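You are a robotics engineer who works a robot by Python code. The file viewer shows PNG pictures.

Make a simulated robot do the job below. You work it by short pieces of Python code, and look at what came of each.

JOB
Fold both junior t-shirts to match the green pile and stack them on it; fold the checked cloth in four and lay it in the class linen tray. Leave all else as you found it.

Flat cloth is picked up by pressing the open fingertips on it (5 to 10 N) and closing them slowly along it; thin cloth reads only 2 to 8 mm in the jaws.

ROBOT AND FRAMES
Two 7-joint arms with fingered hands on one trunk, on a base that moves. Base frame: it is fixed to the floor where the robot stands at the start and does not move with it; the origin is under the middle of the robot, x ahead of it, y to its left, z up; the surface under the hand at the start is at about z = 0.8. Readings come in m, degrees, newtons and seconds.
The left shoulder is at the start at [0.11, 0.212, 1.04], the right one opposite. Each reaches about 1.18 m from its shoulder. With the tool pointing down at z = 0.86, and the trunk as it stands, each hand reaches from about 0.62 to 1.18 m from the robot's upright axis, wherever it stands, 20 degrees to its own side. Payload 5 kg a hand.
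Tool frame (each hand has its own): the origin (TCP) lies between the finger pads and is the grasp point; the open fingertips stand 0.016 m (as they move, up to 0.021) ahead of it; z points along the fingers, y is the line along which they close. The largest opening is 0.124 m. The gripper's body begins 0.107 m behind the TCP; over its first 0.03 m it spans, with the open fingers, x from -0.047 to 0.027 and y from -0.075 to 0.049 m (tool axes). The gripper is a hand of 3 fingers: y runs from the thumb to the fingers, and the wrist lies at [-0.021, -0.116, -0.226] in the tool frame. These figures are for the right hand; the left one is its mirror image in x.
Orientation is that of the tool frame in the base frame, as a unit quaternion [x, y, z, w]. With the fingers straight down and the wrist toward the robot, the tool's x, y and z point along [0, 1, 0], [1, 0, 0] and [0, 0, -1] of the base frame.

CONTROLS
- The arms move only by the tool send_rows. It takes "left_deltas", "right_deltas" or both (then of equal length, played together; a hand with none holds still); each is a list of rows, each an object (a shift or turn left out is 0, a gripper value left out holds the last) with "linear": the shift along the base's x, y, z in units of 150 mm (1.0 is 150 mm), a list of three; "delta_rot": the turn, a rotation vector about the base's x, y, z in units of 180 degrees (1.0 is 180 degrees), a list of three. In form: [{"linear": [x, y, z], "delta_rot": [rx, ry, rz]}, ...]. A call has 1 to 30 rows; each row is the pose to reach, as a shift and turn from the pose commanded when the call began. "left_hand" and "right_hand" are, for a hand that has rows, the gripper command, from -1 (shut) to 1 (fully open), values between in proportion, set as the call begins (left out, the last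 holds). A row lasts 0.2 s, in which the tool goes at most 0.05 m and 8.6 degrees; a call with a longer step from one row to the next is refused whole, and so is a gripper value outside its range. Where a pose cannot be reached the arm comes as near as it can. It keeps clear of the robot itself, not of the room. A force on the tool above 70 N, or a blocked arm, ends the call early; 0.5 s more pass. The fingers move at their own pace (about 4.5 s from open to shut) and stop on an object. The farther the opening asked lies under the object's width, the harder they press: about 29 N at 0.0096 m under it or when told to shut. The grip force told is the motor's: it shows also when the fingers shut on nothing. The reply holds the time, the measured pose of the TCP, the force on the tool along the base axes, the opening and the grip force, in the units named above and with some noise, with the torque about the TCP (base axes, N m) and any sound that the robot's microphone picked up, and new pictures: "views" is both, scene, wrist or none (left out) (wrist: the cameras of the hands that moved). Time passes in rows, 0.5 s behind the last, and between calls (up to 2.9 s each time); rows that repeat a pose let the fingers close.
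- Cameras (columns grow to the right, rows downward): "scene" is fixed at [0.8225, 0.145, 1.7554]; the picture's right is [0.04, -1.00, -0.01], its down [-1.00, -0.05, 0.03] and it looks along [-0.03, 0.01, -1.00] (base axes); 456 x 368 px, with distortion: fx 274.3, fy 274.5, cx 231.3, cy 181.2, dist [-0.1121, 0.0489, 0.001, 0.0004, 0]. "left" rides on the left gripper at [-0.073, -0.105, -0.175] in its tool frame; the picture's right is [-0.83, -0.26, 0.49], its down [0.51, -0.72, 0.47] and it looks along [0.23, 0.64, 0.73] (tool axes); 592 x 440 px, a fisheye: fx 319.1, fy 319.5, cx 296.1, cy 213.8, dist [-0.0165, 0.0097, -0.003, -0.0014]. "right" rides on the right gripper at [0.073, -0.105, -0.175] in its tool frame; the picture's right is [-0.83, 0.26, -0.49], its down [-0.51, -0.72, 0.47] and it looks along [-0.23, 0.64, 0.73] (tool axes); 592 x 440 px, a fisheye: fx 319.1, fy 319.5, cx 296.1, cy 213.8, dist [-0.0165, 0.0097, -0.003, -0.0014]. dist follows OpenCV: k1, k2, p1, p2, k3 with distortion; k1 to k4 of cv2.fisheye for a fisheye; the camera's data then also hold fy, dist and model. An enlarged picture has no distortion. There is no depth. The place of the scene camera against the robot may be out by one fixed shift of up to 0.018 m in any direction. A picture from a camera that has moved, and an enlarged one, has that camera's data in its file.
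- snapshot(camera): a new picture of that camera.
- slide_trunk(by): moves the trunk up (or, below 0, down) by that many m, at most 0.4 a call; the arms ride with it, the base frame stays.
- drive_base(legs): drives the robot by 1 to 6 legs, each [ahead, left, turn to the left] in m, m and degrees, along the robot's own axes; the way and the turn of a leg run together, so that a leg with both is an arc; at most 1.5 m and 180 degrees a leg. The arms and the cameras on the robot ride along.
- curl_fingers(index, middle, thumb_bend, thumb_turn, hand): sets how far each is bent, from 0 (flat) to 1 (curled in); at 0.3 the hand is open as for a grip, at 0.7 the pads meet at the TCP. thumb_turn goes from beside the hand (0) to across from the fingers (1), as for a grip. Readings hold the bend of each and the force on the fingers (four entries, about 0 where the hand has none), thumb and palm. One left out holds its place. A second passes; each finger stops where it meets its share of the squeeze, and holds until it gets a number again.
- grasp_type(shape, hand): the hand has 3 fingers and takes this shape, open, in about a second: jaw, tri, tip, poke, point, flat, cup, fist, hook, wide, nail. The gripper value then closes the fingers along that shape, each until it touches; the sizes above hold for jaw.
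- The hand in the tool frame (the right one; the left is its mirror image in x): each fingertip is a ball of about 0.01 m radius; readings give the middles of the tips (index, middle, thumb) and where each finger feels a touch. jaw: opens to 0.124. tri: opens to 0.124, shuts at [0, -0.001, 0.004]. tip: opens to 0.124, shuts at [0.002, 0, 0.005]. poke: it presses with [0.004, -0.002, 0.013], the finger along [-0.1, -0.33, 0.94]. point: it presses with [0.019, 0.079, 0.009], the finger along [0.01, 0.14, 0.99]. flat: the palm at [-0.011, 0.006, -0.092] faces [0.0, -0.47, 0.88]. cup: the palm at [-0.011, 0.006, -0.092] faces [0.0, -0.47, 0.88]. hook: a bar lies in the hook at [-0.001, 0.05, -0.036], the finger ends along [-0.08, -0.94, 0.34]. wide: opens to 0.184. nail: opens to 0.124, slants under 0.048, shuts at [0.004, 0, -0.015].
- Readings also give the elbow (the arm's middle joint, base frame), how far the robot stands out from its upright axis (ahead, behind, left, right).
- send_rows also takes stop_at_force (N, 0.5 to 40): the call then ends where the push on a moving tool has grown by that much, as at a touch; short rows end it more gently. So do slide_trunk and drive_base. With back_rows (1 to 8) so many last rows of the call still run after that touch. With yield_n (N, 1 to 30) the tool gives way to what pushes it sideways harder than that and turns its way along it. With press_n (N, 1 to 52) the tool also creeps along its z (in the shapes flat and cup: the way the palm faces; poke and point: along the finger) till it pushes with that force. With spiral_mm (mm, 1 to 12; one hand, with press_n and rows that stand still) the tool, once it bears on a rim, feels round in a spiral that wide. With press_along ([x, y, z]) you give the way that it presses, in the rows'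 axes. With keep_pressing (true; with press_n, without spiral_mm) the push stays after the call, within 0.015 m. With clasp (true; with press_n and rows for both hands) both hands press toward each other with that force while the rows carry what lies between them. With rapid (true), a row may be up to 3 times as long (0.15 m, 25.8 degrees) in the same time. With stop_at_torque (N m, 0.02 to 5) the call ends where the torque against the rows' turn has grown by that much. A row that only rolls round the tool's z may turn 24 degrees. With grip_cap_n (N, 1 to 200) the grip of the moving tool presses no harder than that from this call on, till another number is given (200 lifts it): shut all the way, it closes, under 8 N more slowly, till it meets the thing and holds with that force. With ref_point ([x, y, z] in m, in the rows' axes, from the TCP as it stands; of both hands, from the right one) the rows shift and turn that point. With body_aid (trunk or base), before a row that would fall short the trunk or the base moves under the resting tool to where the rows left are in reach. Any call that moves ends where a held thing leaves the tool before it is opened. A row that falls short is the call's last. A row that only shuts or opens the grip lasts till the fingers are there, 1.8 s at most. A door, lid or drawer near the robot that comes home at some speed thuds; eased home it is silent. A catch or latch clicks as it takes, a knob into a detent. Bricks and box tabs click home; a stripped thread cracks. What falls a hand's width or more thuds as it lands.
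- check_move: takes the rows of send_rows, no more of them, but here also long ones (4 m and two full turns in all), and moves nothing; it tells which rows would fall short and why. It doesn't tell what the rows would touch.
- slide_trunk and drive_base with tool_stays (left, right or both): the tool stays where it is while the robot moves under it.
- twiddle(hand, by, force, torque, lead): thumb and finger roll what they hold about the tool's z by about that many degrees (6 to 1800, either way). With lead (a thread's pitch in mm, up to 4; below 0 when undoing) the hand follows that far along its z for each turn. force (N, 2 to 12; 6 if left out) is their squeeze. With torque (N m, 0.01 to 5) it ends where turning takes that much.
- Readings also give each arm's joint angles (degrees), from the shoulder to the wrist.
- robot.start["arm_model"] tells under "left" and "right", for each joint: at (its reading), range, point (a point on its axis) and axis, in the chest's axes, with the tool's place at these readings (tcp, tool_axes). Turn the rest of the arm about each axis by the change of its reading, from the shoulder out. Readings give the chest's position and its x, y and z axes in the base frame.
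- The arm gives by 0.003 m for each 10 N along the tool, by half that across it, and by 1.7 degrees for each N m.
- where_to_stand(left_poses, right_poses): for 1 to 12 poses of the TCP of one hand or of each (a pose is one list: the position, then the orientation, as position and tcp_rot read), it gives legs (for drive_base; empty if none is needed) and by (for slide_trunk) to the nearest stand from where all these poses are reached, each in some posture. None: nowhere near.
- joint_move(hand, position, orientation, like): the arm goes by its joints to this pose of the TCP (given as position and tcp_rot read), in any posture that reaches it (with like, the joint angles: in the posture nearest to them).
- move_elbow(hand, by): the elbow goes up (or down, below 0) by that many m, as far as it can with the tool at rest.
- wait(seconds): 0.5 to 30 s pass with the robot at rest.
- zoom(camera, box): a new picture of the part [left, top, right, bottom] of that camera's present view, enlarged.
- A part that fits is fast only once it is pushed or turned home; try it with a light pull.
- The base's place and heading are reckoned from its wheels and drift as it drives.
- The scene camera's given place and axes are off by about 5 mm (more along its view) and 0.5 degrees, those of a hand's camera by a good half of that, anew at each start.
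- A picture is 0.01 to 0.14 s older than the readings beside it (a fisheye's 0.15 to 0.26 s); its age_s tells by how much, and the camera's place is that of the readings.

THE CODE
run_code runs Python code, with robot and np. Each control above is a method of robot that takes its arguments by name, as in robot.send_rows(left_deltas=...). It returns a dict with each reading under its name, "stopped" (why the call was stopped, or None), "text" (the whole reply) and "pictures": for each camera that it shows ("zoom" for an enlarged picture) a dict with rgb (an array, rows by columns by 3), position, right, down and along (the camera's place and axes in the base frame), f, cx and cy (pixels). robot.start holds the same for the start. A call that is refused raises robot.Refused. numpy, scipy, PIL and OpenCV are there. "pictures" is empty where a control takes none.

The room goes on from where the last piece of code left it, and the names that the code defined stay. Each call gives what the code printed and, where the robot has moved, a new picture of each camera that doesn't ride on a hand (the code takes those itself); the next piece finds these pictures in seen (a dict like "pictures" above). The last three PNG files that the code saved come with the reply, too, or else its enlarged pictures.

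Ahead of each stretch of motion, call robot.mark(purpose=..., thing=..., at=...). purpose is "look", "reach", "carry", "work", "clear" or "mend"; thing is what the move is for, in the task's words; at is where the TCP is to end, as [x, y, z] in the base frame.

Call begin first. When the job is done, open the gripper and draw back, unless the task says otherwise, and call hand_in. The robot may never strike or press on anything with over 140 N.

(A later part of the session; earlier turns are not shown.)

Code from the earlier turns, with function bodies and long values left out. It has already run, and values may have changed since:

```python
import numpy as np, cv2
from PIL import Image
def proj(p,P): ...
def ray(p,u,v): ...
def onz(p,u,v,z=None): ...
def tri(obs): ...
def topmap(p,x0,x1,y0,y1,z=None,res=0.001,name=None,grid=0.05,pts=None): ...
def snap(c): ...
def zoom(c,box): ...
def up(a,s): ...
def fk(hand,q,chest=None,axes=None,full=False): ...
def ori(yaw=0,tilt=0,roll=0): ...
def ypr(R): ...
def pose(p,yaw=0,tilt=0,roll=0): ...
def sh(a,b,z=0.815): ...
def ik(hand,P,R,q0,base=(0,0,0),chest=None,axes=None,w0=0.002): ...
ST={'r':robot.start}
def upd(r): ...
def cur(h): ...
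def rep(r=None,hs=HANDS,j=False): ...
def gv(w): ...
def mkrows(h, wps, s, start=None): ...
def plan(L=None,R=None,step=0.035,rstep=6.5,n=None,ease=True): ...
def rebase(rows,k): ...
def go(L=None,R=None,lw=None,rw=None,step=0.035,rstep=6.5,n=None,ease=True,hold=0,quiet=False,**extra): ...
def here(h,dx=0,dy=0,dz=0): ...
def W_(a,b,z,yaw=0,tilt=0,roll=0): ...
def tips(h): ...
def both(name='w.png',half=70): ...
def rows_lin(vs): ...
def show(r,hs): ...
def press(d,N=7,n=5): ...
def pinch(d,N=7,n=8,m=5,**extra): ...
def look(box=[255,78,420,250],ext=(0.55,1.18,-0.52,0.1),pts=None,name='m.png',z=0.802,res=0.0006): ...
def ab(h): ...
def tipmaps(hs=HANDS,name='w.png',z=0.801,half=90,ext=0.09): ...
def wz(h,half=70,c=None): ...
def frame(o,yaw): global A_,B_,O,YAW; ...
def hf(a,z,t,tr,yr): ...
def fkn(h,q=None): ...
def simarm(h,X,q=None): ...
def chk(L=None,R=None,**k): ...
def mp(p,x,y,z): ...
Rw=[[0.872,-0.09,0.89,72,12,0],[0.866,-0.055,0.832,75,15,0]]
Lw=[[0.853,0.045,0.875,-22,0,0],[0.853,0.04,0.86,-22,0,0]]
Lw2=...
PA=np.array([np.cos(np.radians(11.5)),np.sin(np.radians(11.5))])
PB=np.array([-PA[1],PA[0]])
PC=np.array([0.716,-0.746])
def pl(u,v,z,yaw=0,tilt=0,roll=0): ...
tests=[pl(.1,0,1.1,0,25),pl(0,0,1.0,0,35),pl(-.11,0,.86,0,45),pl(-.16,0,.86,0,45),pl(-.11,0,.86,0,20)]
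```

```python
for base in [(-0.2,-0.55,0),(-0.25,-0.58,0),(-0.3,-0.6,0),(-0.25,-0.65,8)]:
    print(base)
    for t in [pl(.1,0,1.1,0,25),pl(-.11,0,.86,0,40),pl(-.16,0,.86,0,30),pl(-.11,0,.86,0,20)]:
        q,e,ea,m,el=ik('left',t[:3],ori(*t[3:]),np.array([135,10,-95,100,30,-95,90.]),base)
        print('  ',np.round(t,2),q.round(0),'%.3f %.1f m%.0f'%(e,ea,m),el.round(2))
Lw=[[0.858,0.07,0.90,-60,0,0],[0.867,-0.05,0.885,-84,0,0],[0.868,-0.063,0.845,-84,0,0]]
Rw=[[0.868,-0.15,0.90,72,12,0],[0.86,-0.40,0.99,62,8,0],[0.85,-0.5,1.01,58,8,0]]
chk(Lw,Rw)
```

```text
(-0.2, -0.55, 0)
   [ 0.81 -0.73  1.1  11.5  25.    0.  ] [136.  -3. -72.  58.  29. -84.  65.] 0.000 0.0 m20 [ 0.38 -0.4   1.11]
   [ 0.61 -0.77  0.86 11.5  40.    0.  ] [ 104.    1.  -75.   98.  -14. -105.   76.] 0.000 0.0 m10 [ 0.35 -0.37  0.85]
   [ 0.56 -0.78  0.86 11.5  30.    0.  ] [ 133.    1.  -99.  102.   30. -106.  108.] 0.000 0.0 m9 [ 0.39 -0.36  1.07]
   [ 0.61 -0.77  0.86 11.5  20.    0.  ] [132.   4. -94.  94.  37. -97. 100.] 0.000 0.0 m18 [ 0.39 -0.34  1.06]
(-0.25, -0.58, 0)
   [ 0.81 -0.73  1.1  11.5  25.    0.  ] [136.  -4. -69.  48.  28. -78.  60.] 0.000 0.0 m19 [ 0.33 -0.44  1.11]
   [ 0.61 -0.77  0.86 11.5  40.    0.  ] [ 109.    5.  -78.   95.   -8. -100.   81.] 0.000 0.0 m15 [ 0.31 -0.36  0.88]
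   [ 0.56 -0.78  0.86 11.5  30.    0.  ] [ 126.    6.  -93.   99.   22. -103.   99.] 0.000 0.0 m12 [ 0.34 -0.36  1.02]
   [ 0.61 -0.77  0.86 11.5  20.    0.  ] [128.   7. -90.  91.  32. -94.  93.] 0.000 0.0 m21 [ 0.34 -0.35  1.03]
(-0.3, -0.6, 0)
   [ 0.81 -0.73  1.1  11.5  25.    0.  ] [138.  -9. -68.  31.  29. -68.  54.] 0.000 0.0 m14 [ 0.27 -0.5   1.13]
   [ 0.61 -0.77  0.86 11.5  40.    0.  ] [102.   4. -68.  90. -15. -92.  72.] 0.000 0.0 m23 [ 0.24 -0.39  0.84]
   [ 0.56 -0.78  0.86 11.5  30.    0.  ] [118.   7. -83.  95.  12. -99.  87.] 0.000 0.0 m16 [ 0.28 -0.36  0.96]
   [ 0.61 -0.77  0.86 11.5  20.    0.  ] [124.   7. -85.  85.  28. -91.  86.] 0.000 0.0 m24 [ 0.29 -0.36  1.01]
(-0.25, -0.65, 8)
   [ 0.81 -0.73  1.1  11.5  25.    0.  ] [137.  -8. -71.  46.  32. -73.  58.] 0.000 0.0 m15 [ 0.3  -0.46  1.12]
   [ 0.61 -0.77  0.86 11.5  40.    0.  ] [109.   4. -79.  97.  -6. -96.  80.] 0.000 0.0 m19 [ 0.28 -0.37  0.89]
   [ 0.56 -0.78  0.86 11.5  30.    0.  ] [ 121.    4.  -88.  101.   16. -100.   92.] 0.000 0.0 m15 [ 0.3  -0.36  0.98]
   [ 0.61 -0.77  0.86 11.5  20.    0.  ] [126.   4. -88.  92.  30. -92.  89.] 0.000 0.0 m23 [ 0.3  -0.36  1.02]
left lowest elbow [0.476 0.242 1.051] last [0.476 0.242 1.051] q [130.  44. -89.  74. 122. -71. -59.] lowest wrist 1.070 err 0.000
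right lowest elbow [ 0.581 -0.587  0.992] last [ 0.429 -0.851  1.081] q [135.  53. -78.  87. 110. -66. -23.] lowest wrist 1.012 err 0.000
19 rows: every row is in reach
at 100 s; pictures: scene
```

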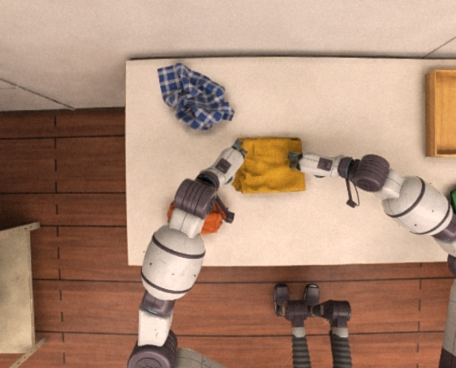

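```python
Lw=[[0.858,0.07,0.90,-60,0,0],[0.867,-0.05,0.885,-83,0,0],[0.868,-0.063,0.85,-83,0,0]]
Rw=[[0.868,-0.15,0.92,72,12,0],[0.90,-0.58,1.01,55,8,0],[0.90,-0.74,1.02,48,8,0]]
if chk(Lw,Rw,step=0.04):
    robot.mark(purpose='reach',thing='yellow t-shirt',at=[0.868,-0.063,0.816])
    go(Lw,Rw,lw=0.04,rw=0.035,step=0.04,hold=1);rep(j=True)
    tipmaps(('left',),z=0.808,ext=0.12,half=130)
    print(ST['r']['stands out'])
```

```text
left lowest elbow [0.475 0.243 1.054] last [0.475 0.243 1.054] q [131.  44. -89.  75. 122. -71. -58.] lowest wrist 1.075 err 0.000
right lowest elbow [ 0.582 -0.587  0.993] last [ 0.4   -0.874  1.081] q [135.  57. -75.  64. 113. -75. -40.] lowest wrist 1.013 err 0.000
24 rows: every row is in reach
t 106.1 stopped None base [0.0048, -0.2781, 0.7] chest [0.0972, -0.2802, 1.0495]
  left [0.8675, -0.0627, 0.8502] ypr [-82.9  -0.2   0.1] F [0.1, 0.1, 0.1] w 0.039 g 0.0 ff [0.0, 0.0, 0.0, 0.1, 0.0, 0.1]
  right [0.9003, -0.74, 1.0164] ypr [48.2  8.3  0.4] F [-0.2, -0.2, -0.1] w 0.0349 g 0.0 ff [0.0, 0.0, 0.1, 0.0, 0.0, 0.0]
  > left joints allow a turn about the tool's z of: [110.0, -220.0]
  > right joints allow a turn about the tool's z of: [190.0, -50.0]
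  > stops so far: 1
t 106.1 stopped None base [0.0048, -0.2781, 0.7] chest [0.0972, -0.2802, 1.0495]
  left [0.8675, -0.0627, 0.8502] ypr [-82.9  -0.2   0.1] F [0.1, 0.1, 0.1] w 0.039 g 0.0 ff [0.0, 0.0, 0.0, 0.1, 0.0, 0.1]
    q [130.6, 44.6, -88.4, 75.1, 120.7, -71.5, -57.0] el [0.4749, 0.244, 1.0509] tips [[-0.0082, 0.0295, 0.0053], [0.0142, 0.0287, 0.0053], [-0.0002, -0.0302, 0.004]]
  right [0.9003, -0.74, 1.0164] ypr [48.2  8.3  0.4] F [-0.2, -0.2, -0.1] w 0.0349 g 0.0 ff [0.0, 0.0, 0.1, 0.0, 0.0, 0.0]
    q [135.1, 57.5, -75.3, 64.0, 113.7, -74.9, -40.4] el [0.4001, -0.8749, 1.0781] tips [[0.0088, 0.0271, 0.0051], [-0.0147, 0.0265, 0.0061], [0.0007, -0.0293, 0.0043]]
[0.96, 0.3, 0.6, 0.71]
at 106 s; pictures: scene, w.png
```

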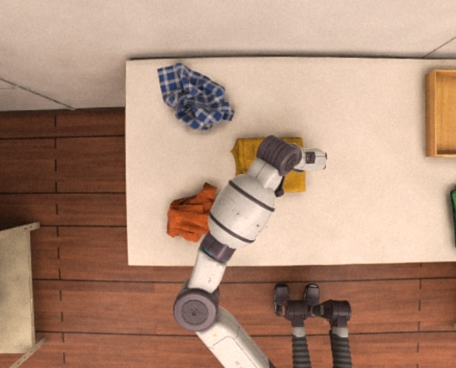

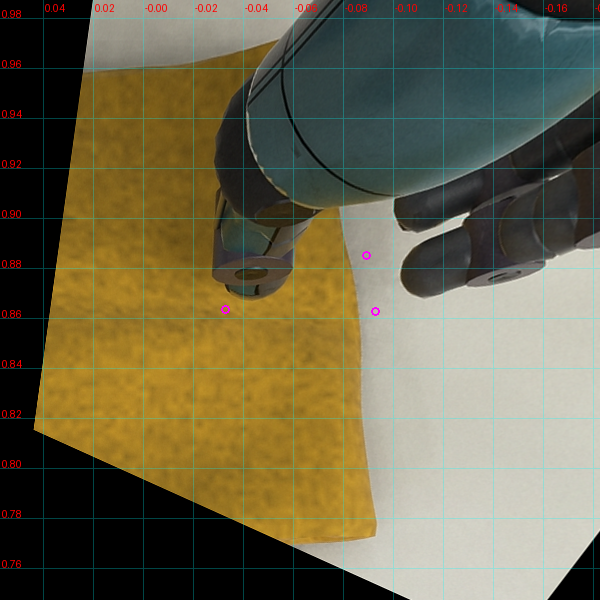

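```python
R2=snap('right');up(R2['rgb'],1.5).save('z1.png')
press({'left':[-0.001,0.0,-0.029]},N=7,n=5)
pinch({'left':[-0.002,0.012,0]},N=7,n=10,m=6,grip_cap_n=18);rep(hs=['left'],j=True)
a=wz('left',90);b=wz('right',30,c=cur('left')[0])
W=Image.new('RGB',(1184,592));W.paste(up(a['rgb'],1),(0,0));W.paste(up(b['rgb'],1),(592,0));W.save('w.png')
```

```text
t 107.3 stopped None base [0.0048, -0.2781, 0.7] chest [0.0967, -0.2804, 1.0496]
  left [0.8668, -0.0629, 0.8161] ypr [-82.9  -0.6   0.3] F [-0.1, 0.0, 7.4] w 0.0396 g 0.0 ff [0.0, 0.0, 0.0, 0.1, 0.0, 0.1]
  > stops so far: 1
t 109.7 stopped None base [0.0048, -0.2781, 0.7] chest [0.0964, -0.2803, 1.0494]
  left [0.8651, -0.0508, 0.8169] ypr [-82.9  -0.3   0.1] F [-0.7, -0.1, 6.0] w 0.0 g 18.0 ff [0.0, 0.0, 0.1, 0.1, 0.0, 0.0]
  > stops so far: 1
t 109.7 stopped None base [0.0048, -0.2781, 0.7] chest [0.0964, -0.2803, 1.0494]
  left [0.8651, -0.0508, 0.8169] ypr [-82.9  -0.3   0.1] F [-0.7, -0.1, 6.0] w 0.0 g 18.0 ff [0.0, 0.0, 0.1, 0.1, 0.0, 0.0]
    q [127.5, 45.6, -87.4, 75.4, 119.3, -70.4, -58.5] el [0.469, 0.251, 1.031] tips [[-0.0085, 0.0052, 0.0053], [0.0154, 0.0049, 0.0042], [0.0004, -0.015, 0.0039]]
at 110 s; pictures: scene, z1.png, w.png
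```

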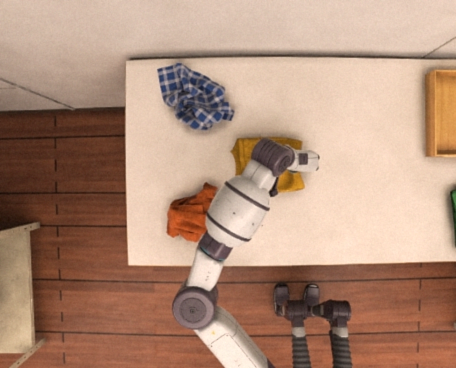

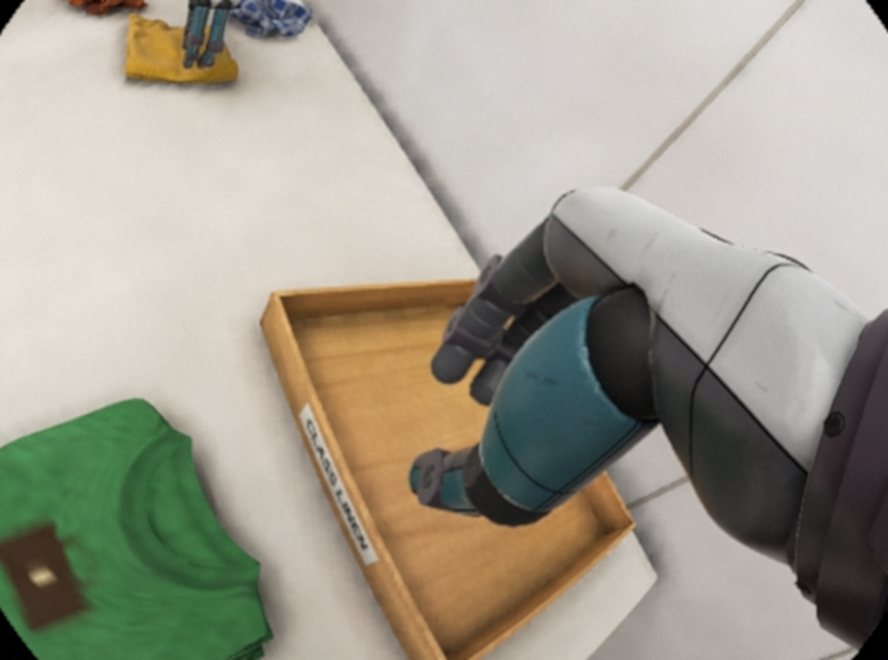

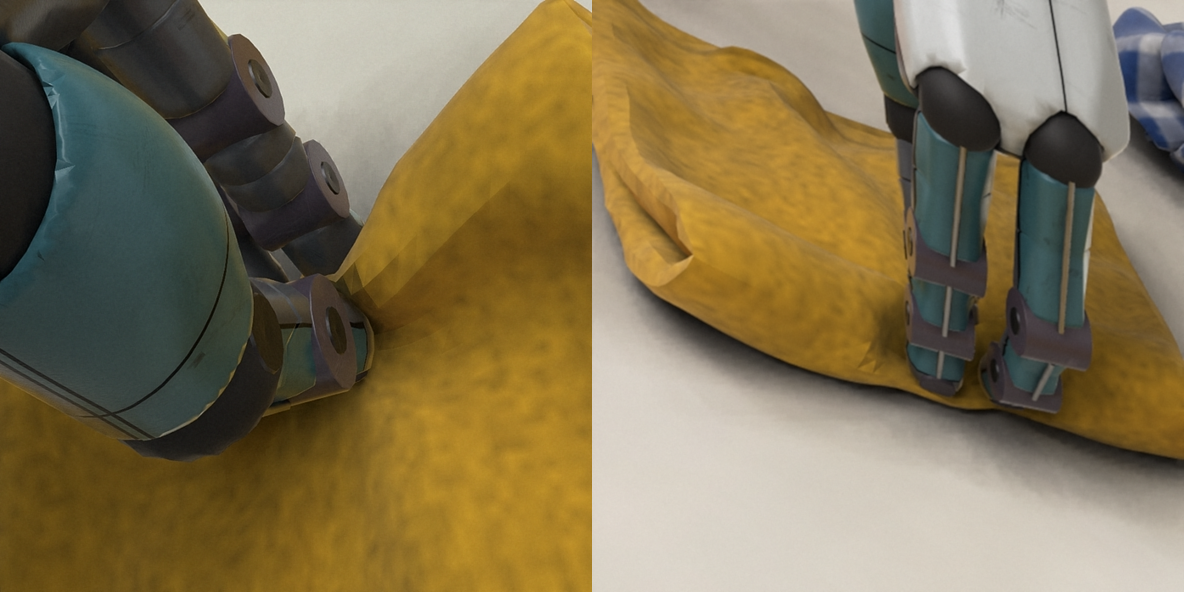

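```python
Lw=[[0.863,-0.035,0.88,-83,3,0],[0.858,0.0,0.98,-83,10,0],[0.855,0.01,1.06,-83,15,0],[0.855,-0.02,1.115,-80,18,0]]
if chk(Lw):
    robot.mark(purpose='carry',thing='yellow t-shirt',at=list(pl(-.11,0,.85)[:3]))
    go(Lw,step=0.022,hold=2)
    a=wz('left',200);b=wz('right',75,c=cur('left')[0]-[0,0,0.12])
    W=Image.new('RGB',(1184,592));W.paste(up(a['rgb'],1),(0,0));W.paste(up(b['rgb'],1),(592,0));W.save('w.png')
```

```text
left lowest elbow [0.467 0.252 1.036] last [0.451 0.26  1.117] q [140.  47. -76.  66. 135. -82. -54.] lowest wrist 1.055 err 0.000
11 rows: every row is in reach
t 113.9 stopped None base [0.0048, -0.2781, 0.7] chest [0.0969, -0.2802, 1.0506]
  left [0.8554, -0.0203, 1.1112] ypr [-80.   18.4  -0.2] F [0.5, 0.4, -0.8] w 0.0 g 18.2 ff [0.0, 0.0, 0.0, 0.0, 0.0, 0.1]
  > left joints allow a turn about the tool's z of: [50.0, -210.0]
  > stops so far: 1
at 116 s; pictures: scene, w.png
```

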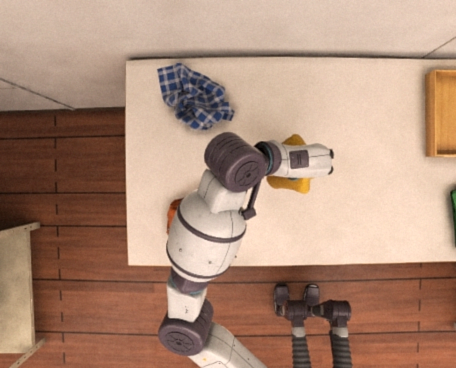

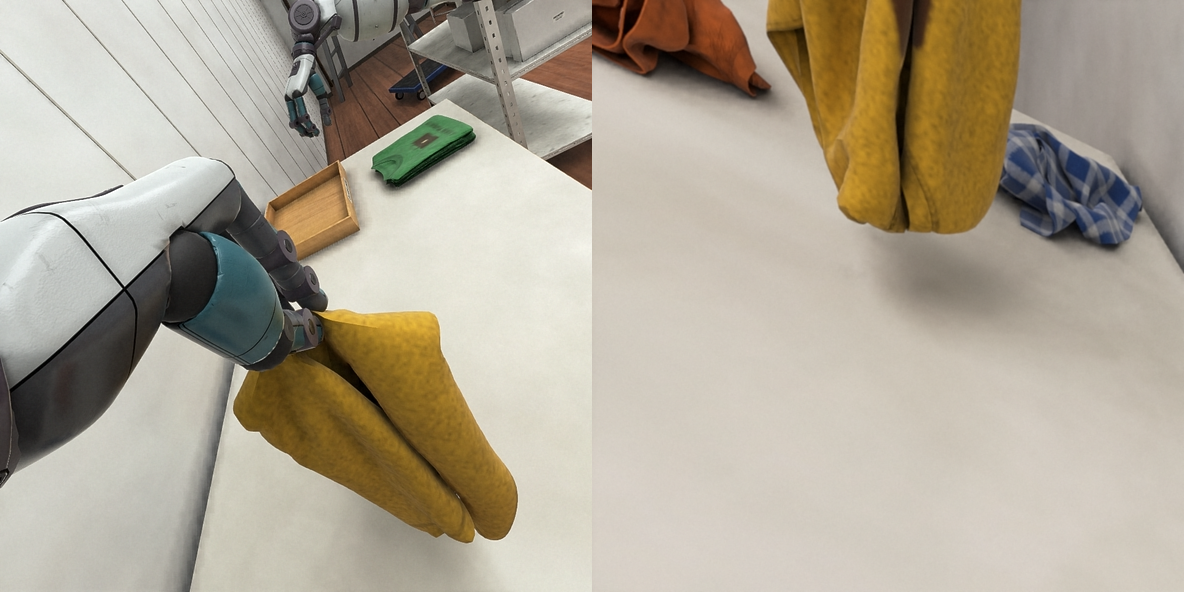

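```python
p=snap('right');print(proj(p,cur('left')[0]),proj(p,cur('left')[0]-[0,0,0.26]))
b=zoom('right',[40,0,200,60]);a=wz('left',120,c=cur('left')[0]-[0,0,0.1]);c=zoom('scene',[255,120,345,205])
W=Image.new('RGB',(1920,592));W.paste(up(a['rgb'],1),(0,0));W.paste(up(b['rgb'],1),(592,0));W.paste(up(c['rgb'],1.6),(1184,0));W.save('w.png')
```

```text
[159.0879013  -75.57103518] [119.55117402  24.879753  ]
at 116 s; pictures: w.png
```

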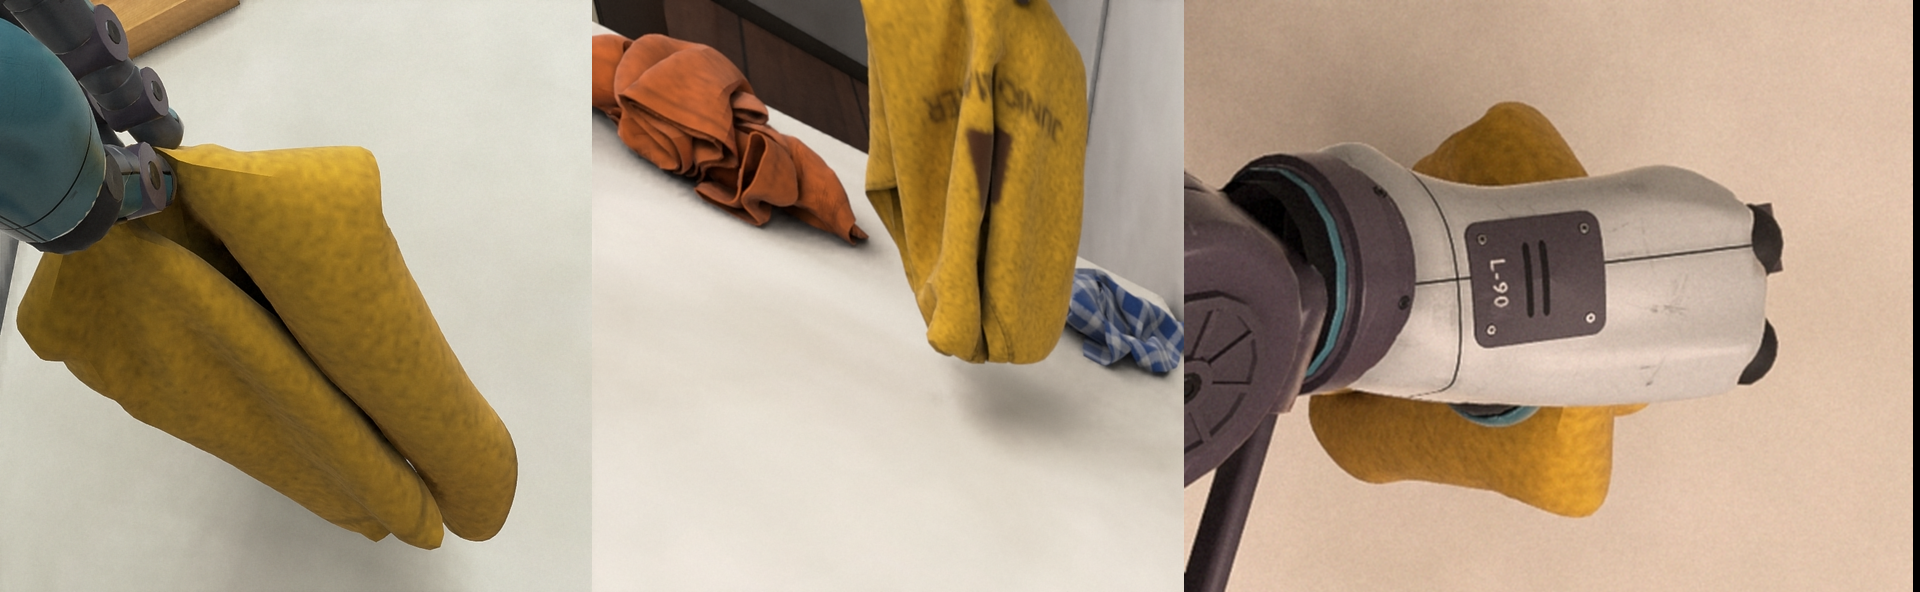

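```python
Lw=[[0.96,-0.13,1.115,-40,20,0],[1.07,-0.21,1.10,2,22,0]]
Lw2=[[1.05,-0.215,1.06,5,22,0],[0.99,-0.22,1.02,6,24,0],[0.90,-0.23,0.95,6,27,0],[0.80,-0.24,0.875,6,30,0],[0.73,-0.247,0.835,6,32,0]]
if chk(Lw+Lw2):
    robot.mark(purpose='mend',thing='yellow t-shirt',at=[0.73,-0.247,0.835])
    go(Lw,step=0.025,hold=2)
    a=wz('left',170,c=cur('left')[0]-[0,0,0.1]);b=wz('right',90,c=cur('left')[0]-[0,0,0.16])
    W=Image.new('RGB',(1184,592));W.paste(up(a['rgb'],1),(0,0));W.paste(up(b['rgb'],1),(592,0));W.save('w.png')
```

```text
left lowest elbow [0.451 0.261 1.116] last [0.52  0.138 1.181] q [ 150.   29. -124.  131.   25.  -90.  122.] lowest wrist 0.965 err 0.000
31 rows: every row is in reach
t 120.0 stopped None base [0.0048, -0.2781, 0.7] chest [0.097, -0.2801, 1.0496]
  left [1.0691, -0.2099, 1.1009] ypr [ 2.  21.9  0. ] F [0.6, -0.1, -1.0] w 0.0 g 18.2 ff [0.0, 0.0, 0.0, 0.0, 0.0, 0.2]
  > left joints allow a turn about the tool's z of: [80.0, -80.0]
  > stops so far: 1
at 122 s; pictures: scene, w.png
```

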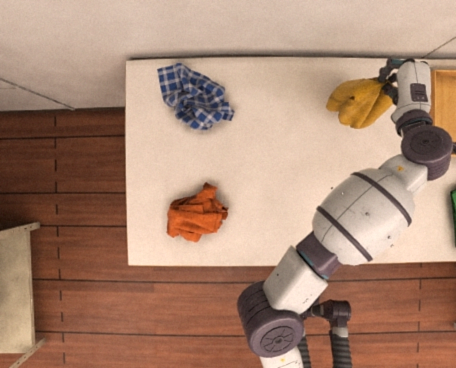

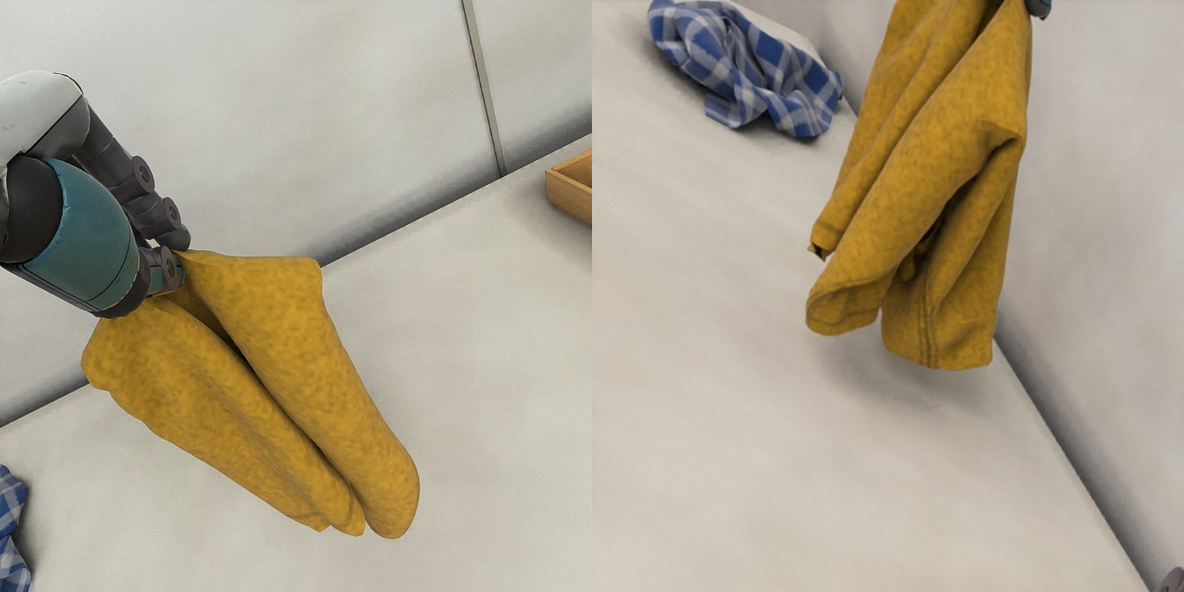

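```python
Lw2=[[1.04,-0.215,1.055,5,20,0],[0.97,-0.22,1.015,6,20,0],[0.88,-0.23,0.95,6,22,0],[0.79,-0.24,0.878,6,25,0],[0.72,-0.247,0.835,6,27,0]]
if chk(Lw2,step=0.025):
    go(Lw2,step=0.025,hold=1)
    a=wz('left',170,c=[0.85,-0.24,0.82]);b=wz('right',90,c=[0.85,-0.24,0.82])
    W=Image.new('RGB',(1184,592));W.paste(up(a['rgb'],1),(0,0));W.paste(up(b['rgb'],1),(592,0));W.save('w.png')
    look(box=[290,110,400,230],ext=(0.65,1.05,-0.42,-0.05),z=0.812,res=0.0005);
```

```text
left lowest elbow [0.516 0.162 1.152] last [0.516 0.162 1.152] q [ 147.   32. -117.  132.   29.  -90.  115.] lowest wrist 0.983 err 0.000
22 rows: every row is in reach
t 127.0 stopped None base [0.0048, -0.2781, 0.7] chest [0.0971, -0.2804, 1.0497]
  left [0.7206, -0.2472, 0.835] ypr [ 5.8 27.4 -0.1] F [0.9, -0.2, 0.1] w 0.0 g 17.8 ff [0.0, 0.0, 0.1, 0.1, 0.0, 0.0]
  > left joints allow a turn about the tool's z of: [80.0, -60.0]
  > stops so far: 1
at 127 s; pictures: scene, w.png, m.png
```

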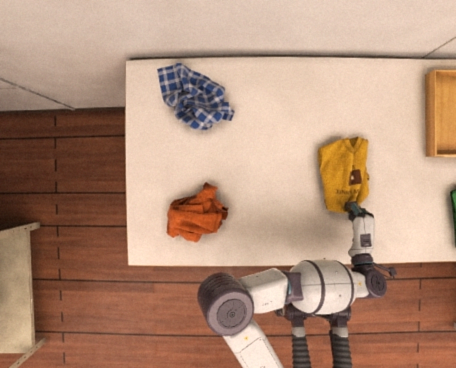

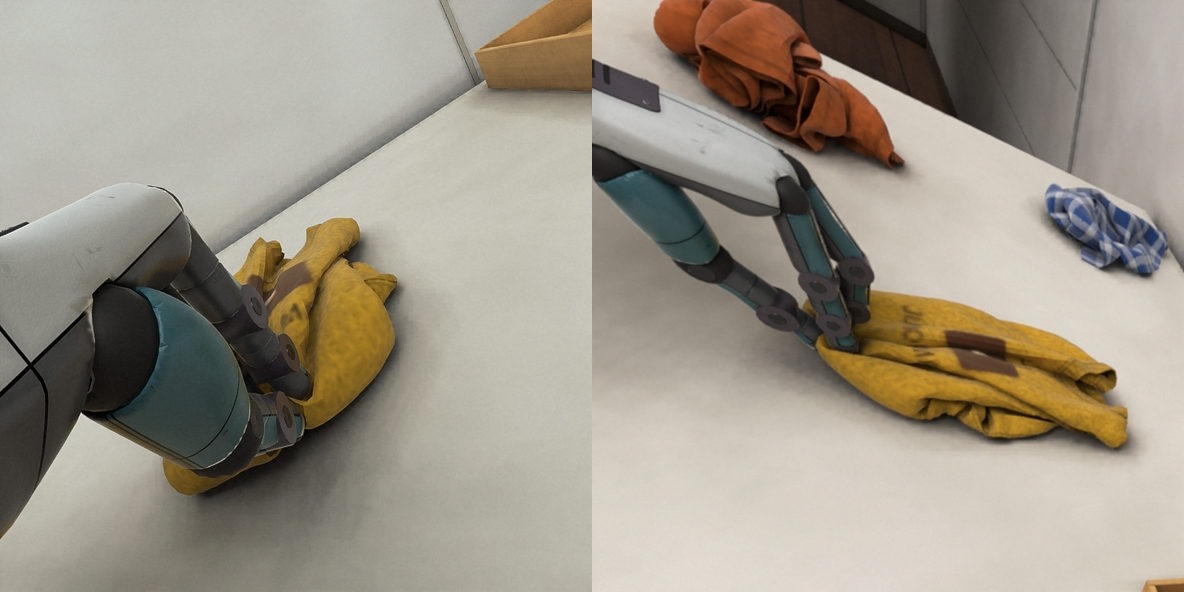

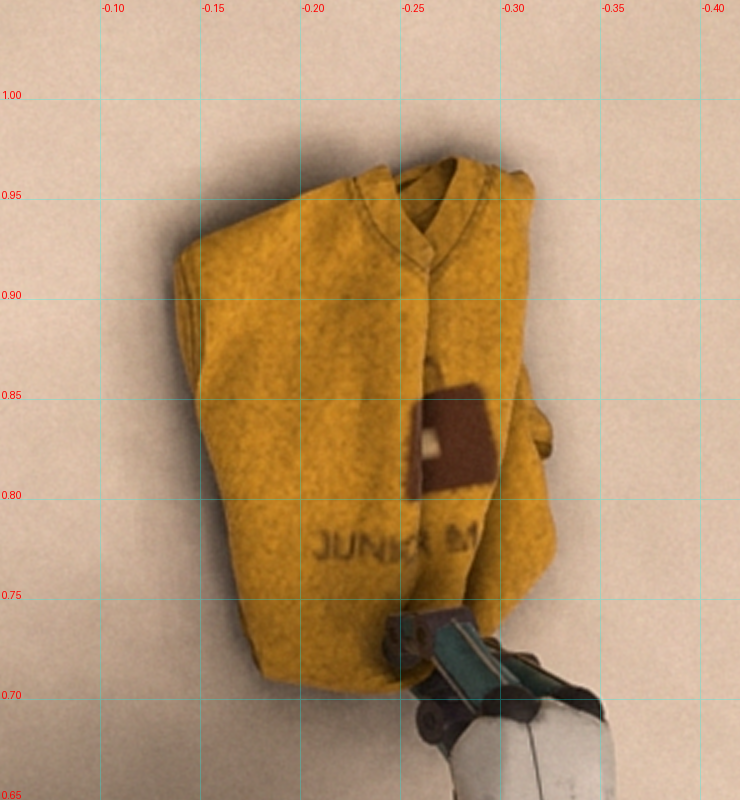

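```python
robot.mark(purpose='mend',thing='yellow t-shirt',at=[0.92,-0.15,0.83])
go([[0.718,-0.247,0.842,5,22,0]],lw=0.035,n=3,hold=2,quiet=True)
Lw=[[0.725,-0.235,0.89,0,12,0],[0.82,-0.17,0.93,-10,5,0],[0.86,-0.14,0.92,-14,3,0]]
Rw=[[0.90,-0.66,1.02,44,8,0],[0.895,-0.42,0.97,30,4,0],[0.895,-0.335,0.92,25,3,0]]
if chk(Lw,Rw,step=0.04):
    go(Lw,Rw,step=0.04)
    a=wz('left',110,c=[0.92,-0.19,0.82]);b=wz('right',110,c=[0.93,-0.28,0.82])
    W=Image.new('RGB',(1184,592));W.paste(up(a['rgb'],1),(0,0));W.paste(up(b['rgb'],1),(592,0));W.save('w.png')
    look(box=[290,110,400,230],ext=(0.65,1.05,-0.42,-0.05),z=0.815,res=0.0005);
```

```text
left lowest elbow [0.503 0.187 1.146] last [0.452 0.247 1.157] q [ 149.   45. -106.  101.   75.  -57.   49.] lowest wrist 1.026 err 0.000
right lowest elbow [ 0.4   -0.875  1.079] last [ 0.512 -0.752  1.101] q [138.  38. -91.  93.  75. -61.  36.] lowest wrist 1.139 err 0.000
13 rows: every row is in reach
t 131.2 stopped None base [0.0048, -0.2782, 0.7] chest [0.0968, -0.2802, 1.0512]
  left [0.86, -0.1401, 0.9198] ypr [-13.9   3.1  -0.5] F [0.3, 0.1, 0.2] w 0.0357 g 0.0 ff [0.1, 0.1, 0.0, 0.0, 0.0, 0.0]
  right [0.8947, -0.3347, 0.9202] ypr [24.7  2.6 -0.1] F [0.3, -0.2, -0.1] w 0.0349 g 0.0 ff [0.0, 0.0, 0.0, 0.0, 0.0, 0.0]
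  > left joints allow a turn about the tool's z of: [190.0, -160.0]
  > right joints allow a turn about the tool's z of: [170.0, -130.0]
  > stops so far: 1
at 131 s; pictures: scene, w.png, m.png
```

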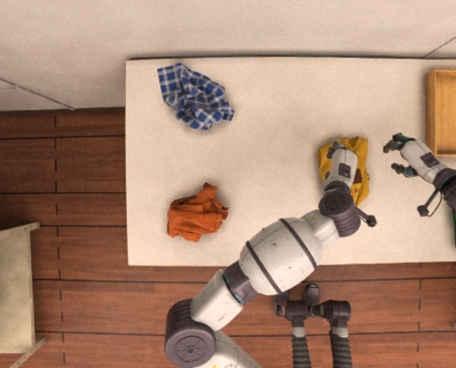

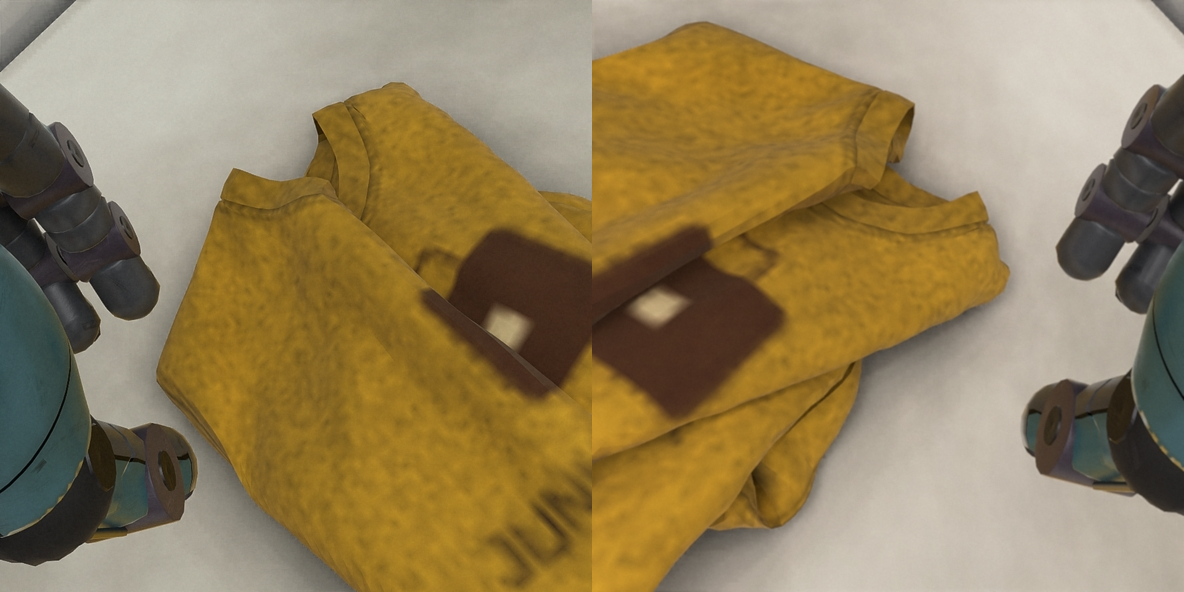

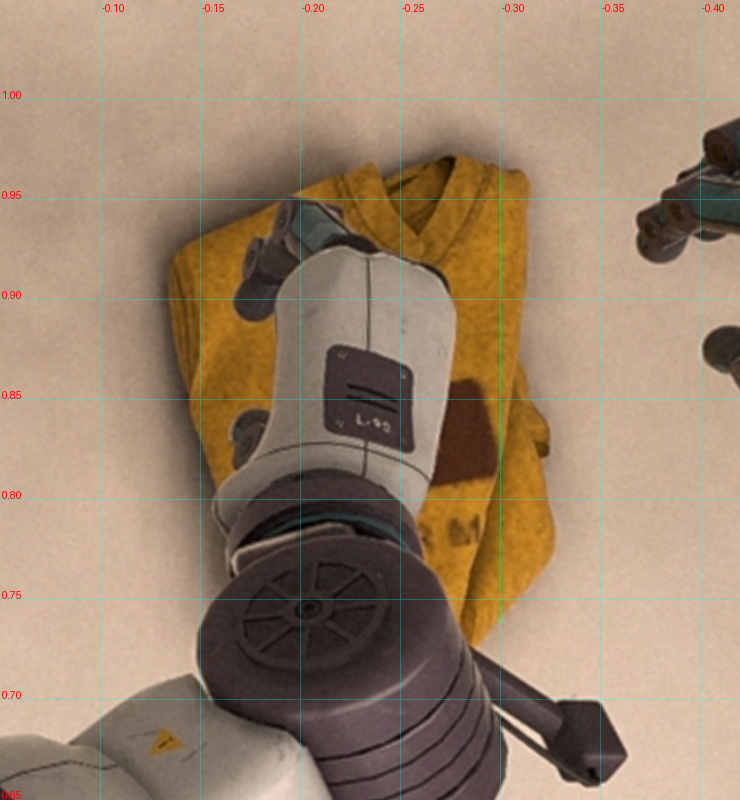

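```python
ZS=zoom('scene',[290,110,400,230])
print('L shoulder',tri([(a,158,375),(b,103,24)]),tri([mp(ZS,0.921,-0.135,0.815),(a,158,375),(b,103,24)]))
print('L neck',tri([(a,234,169),(b,322,104)]))
print('R neck',tri([(a,313,114),(b,385,192)]))
print('R corner',tri([(a,402,83),(b,417,270)]))
```

```text
L shoulder (array([ 0.92359389, -0.12525408,  0.81342599]), [array([-0.9, -0.7]), array([-0.8,  0.8])]) (array([ 0.91876395, -0.13021634,  0.82244678]), [array([-2.3,  1.2]), array([ 2.9, -7.5]), array([-1.6, -1.5])])
L neck (array([ 0.97057715, -0.21386222,  0.83578978]), [array([-2.9, -2.4]), array([-2.6,  2.8])])
R neck (array([ 0.97816536, -0.26215857,  0.82007345]), [array([-2.4, -2. ]), array([-2.1,  2.4])])
R corner (array([ 0.96337696, -0.30158803,  0.81516984]), [array([-6.3, -5.1]), array([-5.6,  6.1])])
at 131 s; pictures: 263_zoom.png
```

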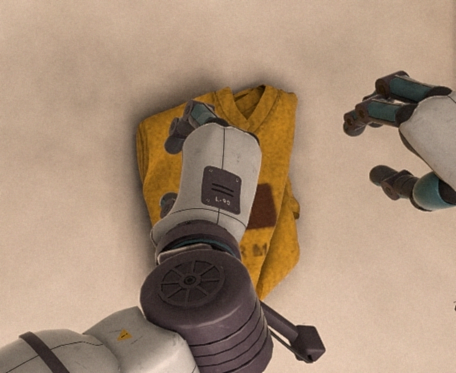

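```python
Lw=[[0.922,-0.15,0.885,-14,0,0],[0.93,-0.153,0.845,-14,0,0]]
Rw=[[0.955,-0.282,0.885,25,0,0],[0.963,-0.275,0.845,25,0,0]]
if chk(Lw,Rw,step=0.025):
    go(Lw,Rw,lw=0.03,rw=0.03,step=0.025,quiet=True)
    press({'left':[0,0,-0.026],'right':[0,0,-0.026]},N=6,n=5)
    both(name='w0.png',half=70)
    pinch({'left':[-0.01,0.002,0],'right':[-0.01,-0.004,0]},N=6,n=8,grip_cap_n=16);rep(j=True)
    both(half=70)
```

```text
left lowest elbow [0.502 0.197 1.123] last [0.502 0.197 1.123] q [ 142.   37. -107.   88.   76.  -53.   44.] lowest wrist 1.071 err 0.000
right lowest elbow [ 0.561 -0.664  1.066] last [ 0.561 -0.664  1.066] q [132.  26. -92.  76.  75. -58.  31.] lowest wrist 1.071 err 0.000
7 rows: every row is in reach
t 134.3 stopped None base [0.0048, -0.2781, 0.7] chest [0.0951, -0.2802, 1.052]
  left [0.9292, -0.1531, 0.8156] ypr [-14.1  -0.1   0.4] F [0.2, 0.4, 6.1] w 0.0302 g 0.2 ff [0.0, 0.0, 0.1, 0.1, 0.1, 0.0]
  right [0.9622, -0.275, 0.8145] ypr [25.3  0.1 -0.1] F [0.3, 0.4, 5.0] w 0.0289 g 0.0 ff [0.1, 0.1, 0.0, 0.0, 0.0, 0.1]
  > stops so far: 1
t 136.7 stopped None base [0.0048, -0.2782, 0.7] chest [0.095, -0.2804, 1.0519]
  left [0.9193, -0.1512, 0.8154] ypr [-14.    0.    0.4] F [-1.0, -0.7, 4.7] w 0.0 g 15.7 ff [0.1, 0.0, 0.0, 0.1, 0.0, 0.1]
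  right [0.9526, -0.2797, 0.8154] ypr [25.3  0.3 -0.1] F [-0.4, -0.4, 6.2] w 0.0 g 16.1 ff [0.1, 0.0, 0.1, 0.0, 0.0, 0.1]
  > stops so far: 1
t 136.7 stopped None base [0.0048, -0.2782, 0.7] chest [0.095, -0.2804, 1.0519]
  left [0.9193, -0.1512, 0.8154] ypr [-14.    0.    0.4] F [-1.0, -0.7, 4.7] w 0.0 g 15.7 ff [0.1, 0.0, 0.0, 0.1, 0.0, 0.1]
    q [139.6, 38.3, -106.4, 89.8, 72.5, -52.3, 46.1] el [0.5001, 0.2031, 1.1061] tips [[-0.0083, 0.0034, 0.0034], [0.0162, 0.0046, 0.0052], [0.0011, -0.0078, 0.003]]
  right [0.9526, -0.2797, 0.8154] ypr [25.3  0.3 -0.1] F [-0.4, -0.4, 6.2] w 0.0 g 16.1 ff [0.1, 0.0, 0.1, 0.0, 0.0, 0.1]
    q [129.9, 27.0, -92.2, 78.7, 72.4, -56.1, 32.8] el [0.5569, -0.6742, 1.0489] tips [[0.0101, 0.0051, 0.0066], [-0.0142, 0.0032, 0.0044], [0.0001, -0.0115, 0.0038]]
at 137 s; pictures: scene, w0.png, w.png
```

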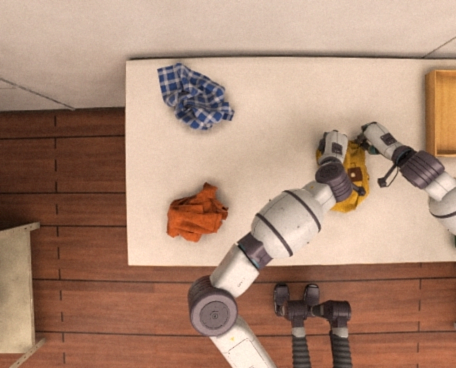

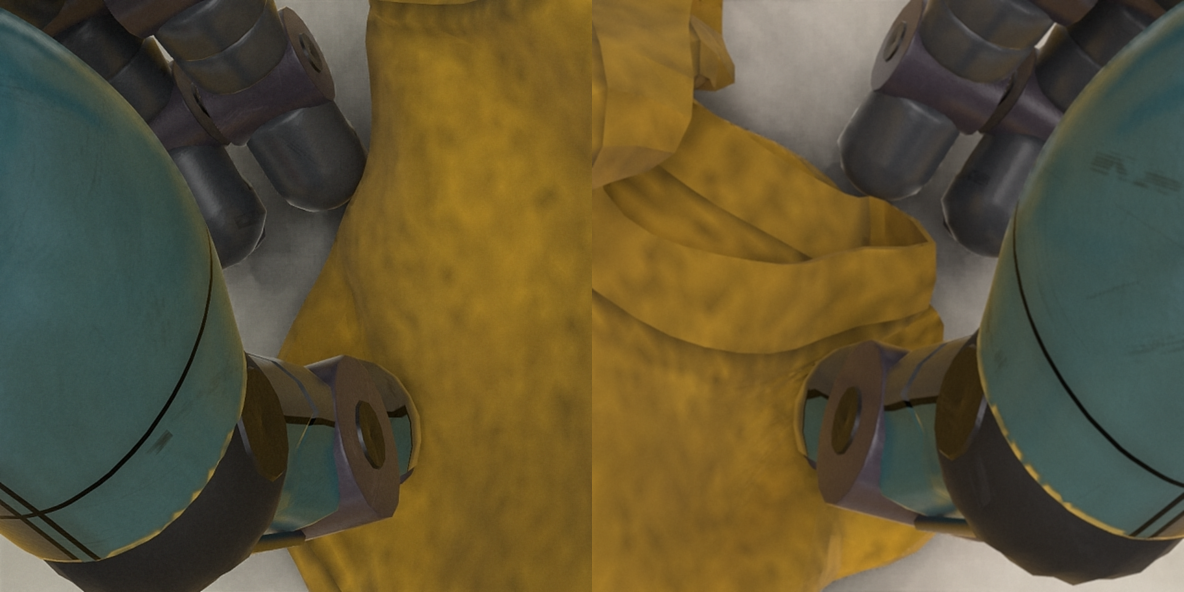

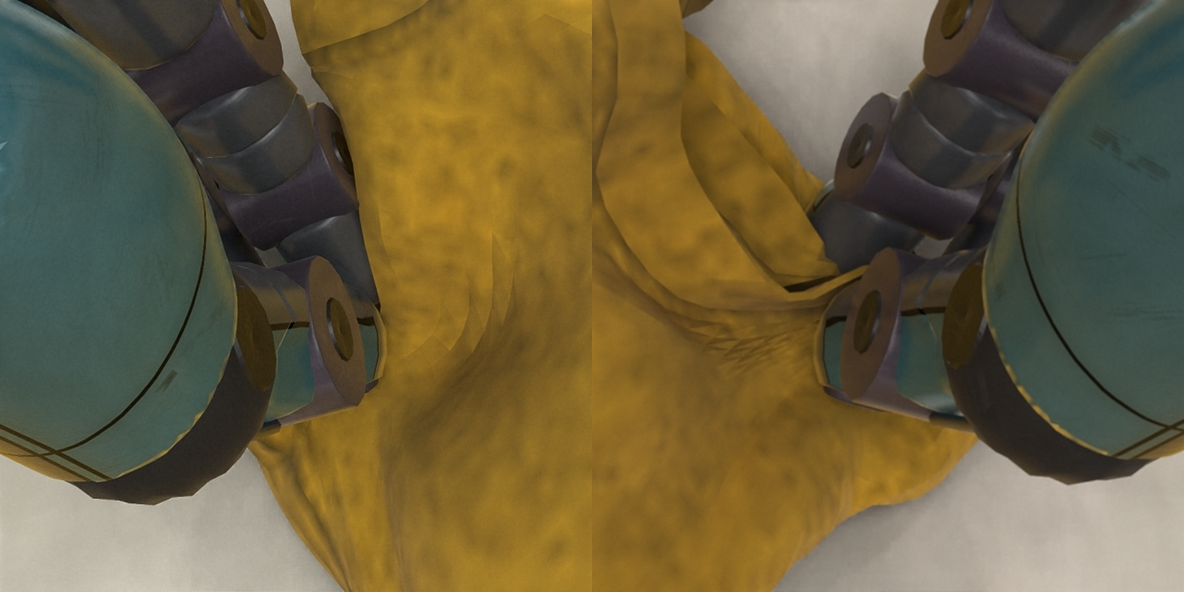

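```python
go([here('left',0,0.005,0.05)],[here('right',0,-0.005,0.05)],step=0.018,hold=1);rep(j=True)
both(half=110)
```

```text
t 138.1 stopped None base [0.0048, -0.2781, 0.7] chest [0.097, -0.2801, 1.0503]
  left [0.9194, -0.1453, 0.8625] ypr [-14.    0.    0.4] F [0.1, 0.4, 0.1] w 0.0 g 16.2 ff [0.0, 0.0, 0.1, 0.0, 0.0, 0.0]
  right [0.953, -0.2842, 0.8617] ypr [25.3  0.2 -0.1] F [0.4, -0.2, -0.1] w 0.0 g 16.4 ff [0.0, 0.0, 0.0, 0.0, 0.1, 0.0]
  > left joints allow a turn about the tool's z of: [130.0, -60.0]
  > right joints allow a turn about the tool's z of: [130.0, -90.0]
  > stops so far: 1
t 138.1 stopped None base [0.0048, -0.2781, 0.7] chest [0.097, -0.2801, 1.0503]
  left [0.9194, -0.1453, 0.8625] ypr [-14.    0.    0.4] F [0.1, 0.4, 0.1] w 0.0 g 16.2 ff [0.0, 0.0, 0.1, 0.0, 0.0, 0.0]
    q [142.7, 38.9, -104.9, 89.8, 76.2, -55.1, 43.4] el [0.4931, 0.2081, 1.1248] tips [[-0.0078, 0.0041, 0.0048], [0.0162, 0.0046, 0.0052], [0.0011, -0.0078, 0.003]]
  right [0.953, -0.2842, 0.8617] ypr [25.3  0.2 -0.1] F [0.4, -0.2, -0.1] w 0.0 g 16.4 ff [0.0, 0.0, 0.0, 0.0, 0.1, 0.0]
    q [132.9, 27.4, -90.9, 78.8, 75.2, -59.0, 31.3] el [0.555, -0.6768, 1.0699] tips [[0.0101, 0.0051, 0.0066], [-0.0142, 0.0032, 0.0044], [0.0001, -0.0115, 0.0038]]
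at 140 s; pictures: scene, w.png
```

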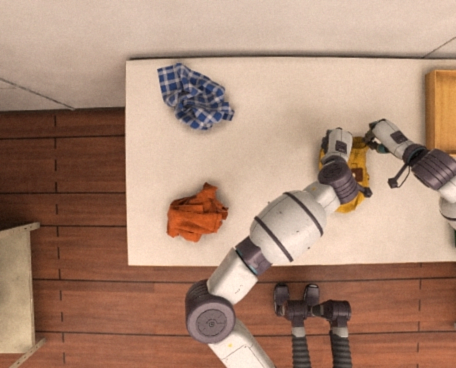

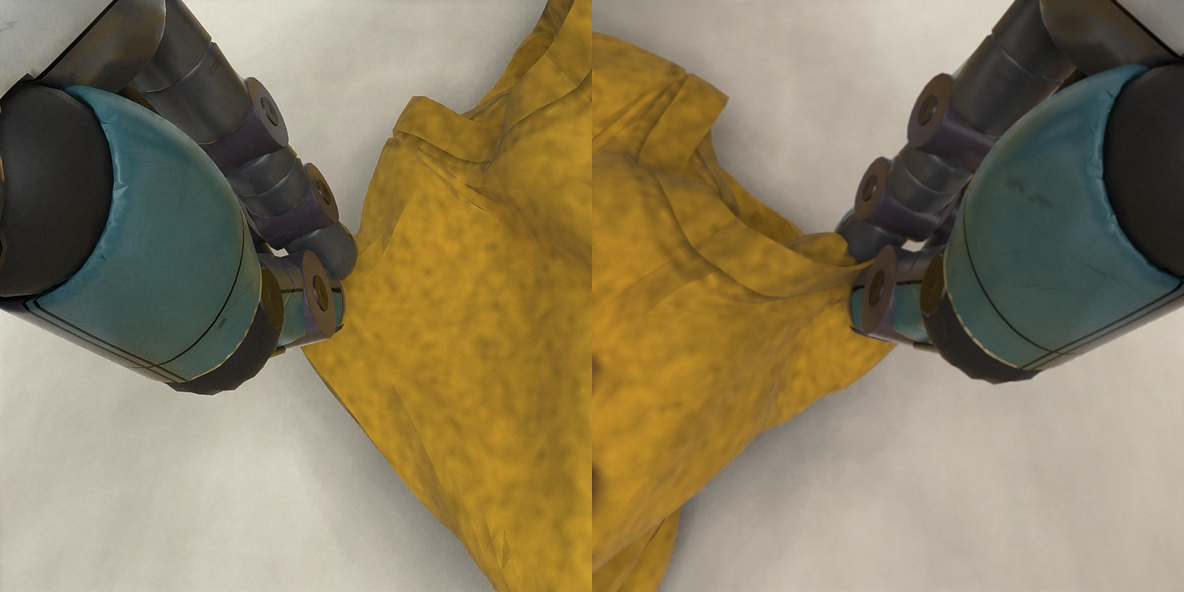

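```python
a=wz('left',110);b=wz('right',150,c=[0.92,-0.15,0.82])
W=Image.new('RGB',(1184,592));W.paste(up(a['rgb'],1),(0,0));W.paste(up(b['rgb'],1),(592,0));W.save('w0.png')
topmap(b,0.82,1.02,-0.26,-0.06,z=0.818,res=0.0003,name='m.png',grid=0.02,pts=list(tips('left')))
tipmaps(('left',),z=0.818,half=110)
```

```text
at 146 s; pictures: w0.png, m.png, w.png
```

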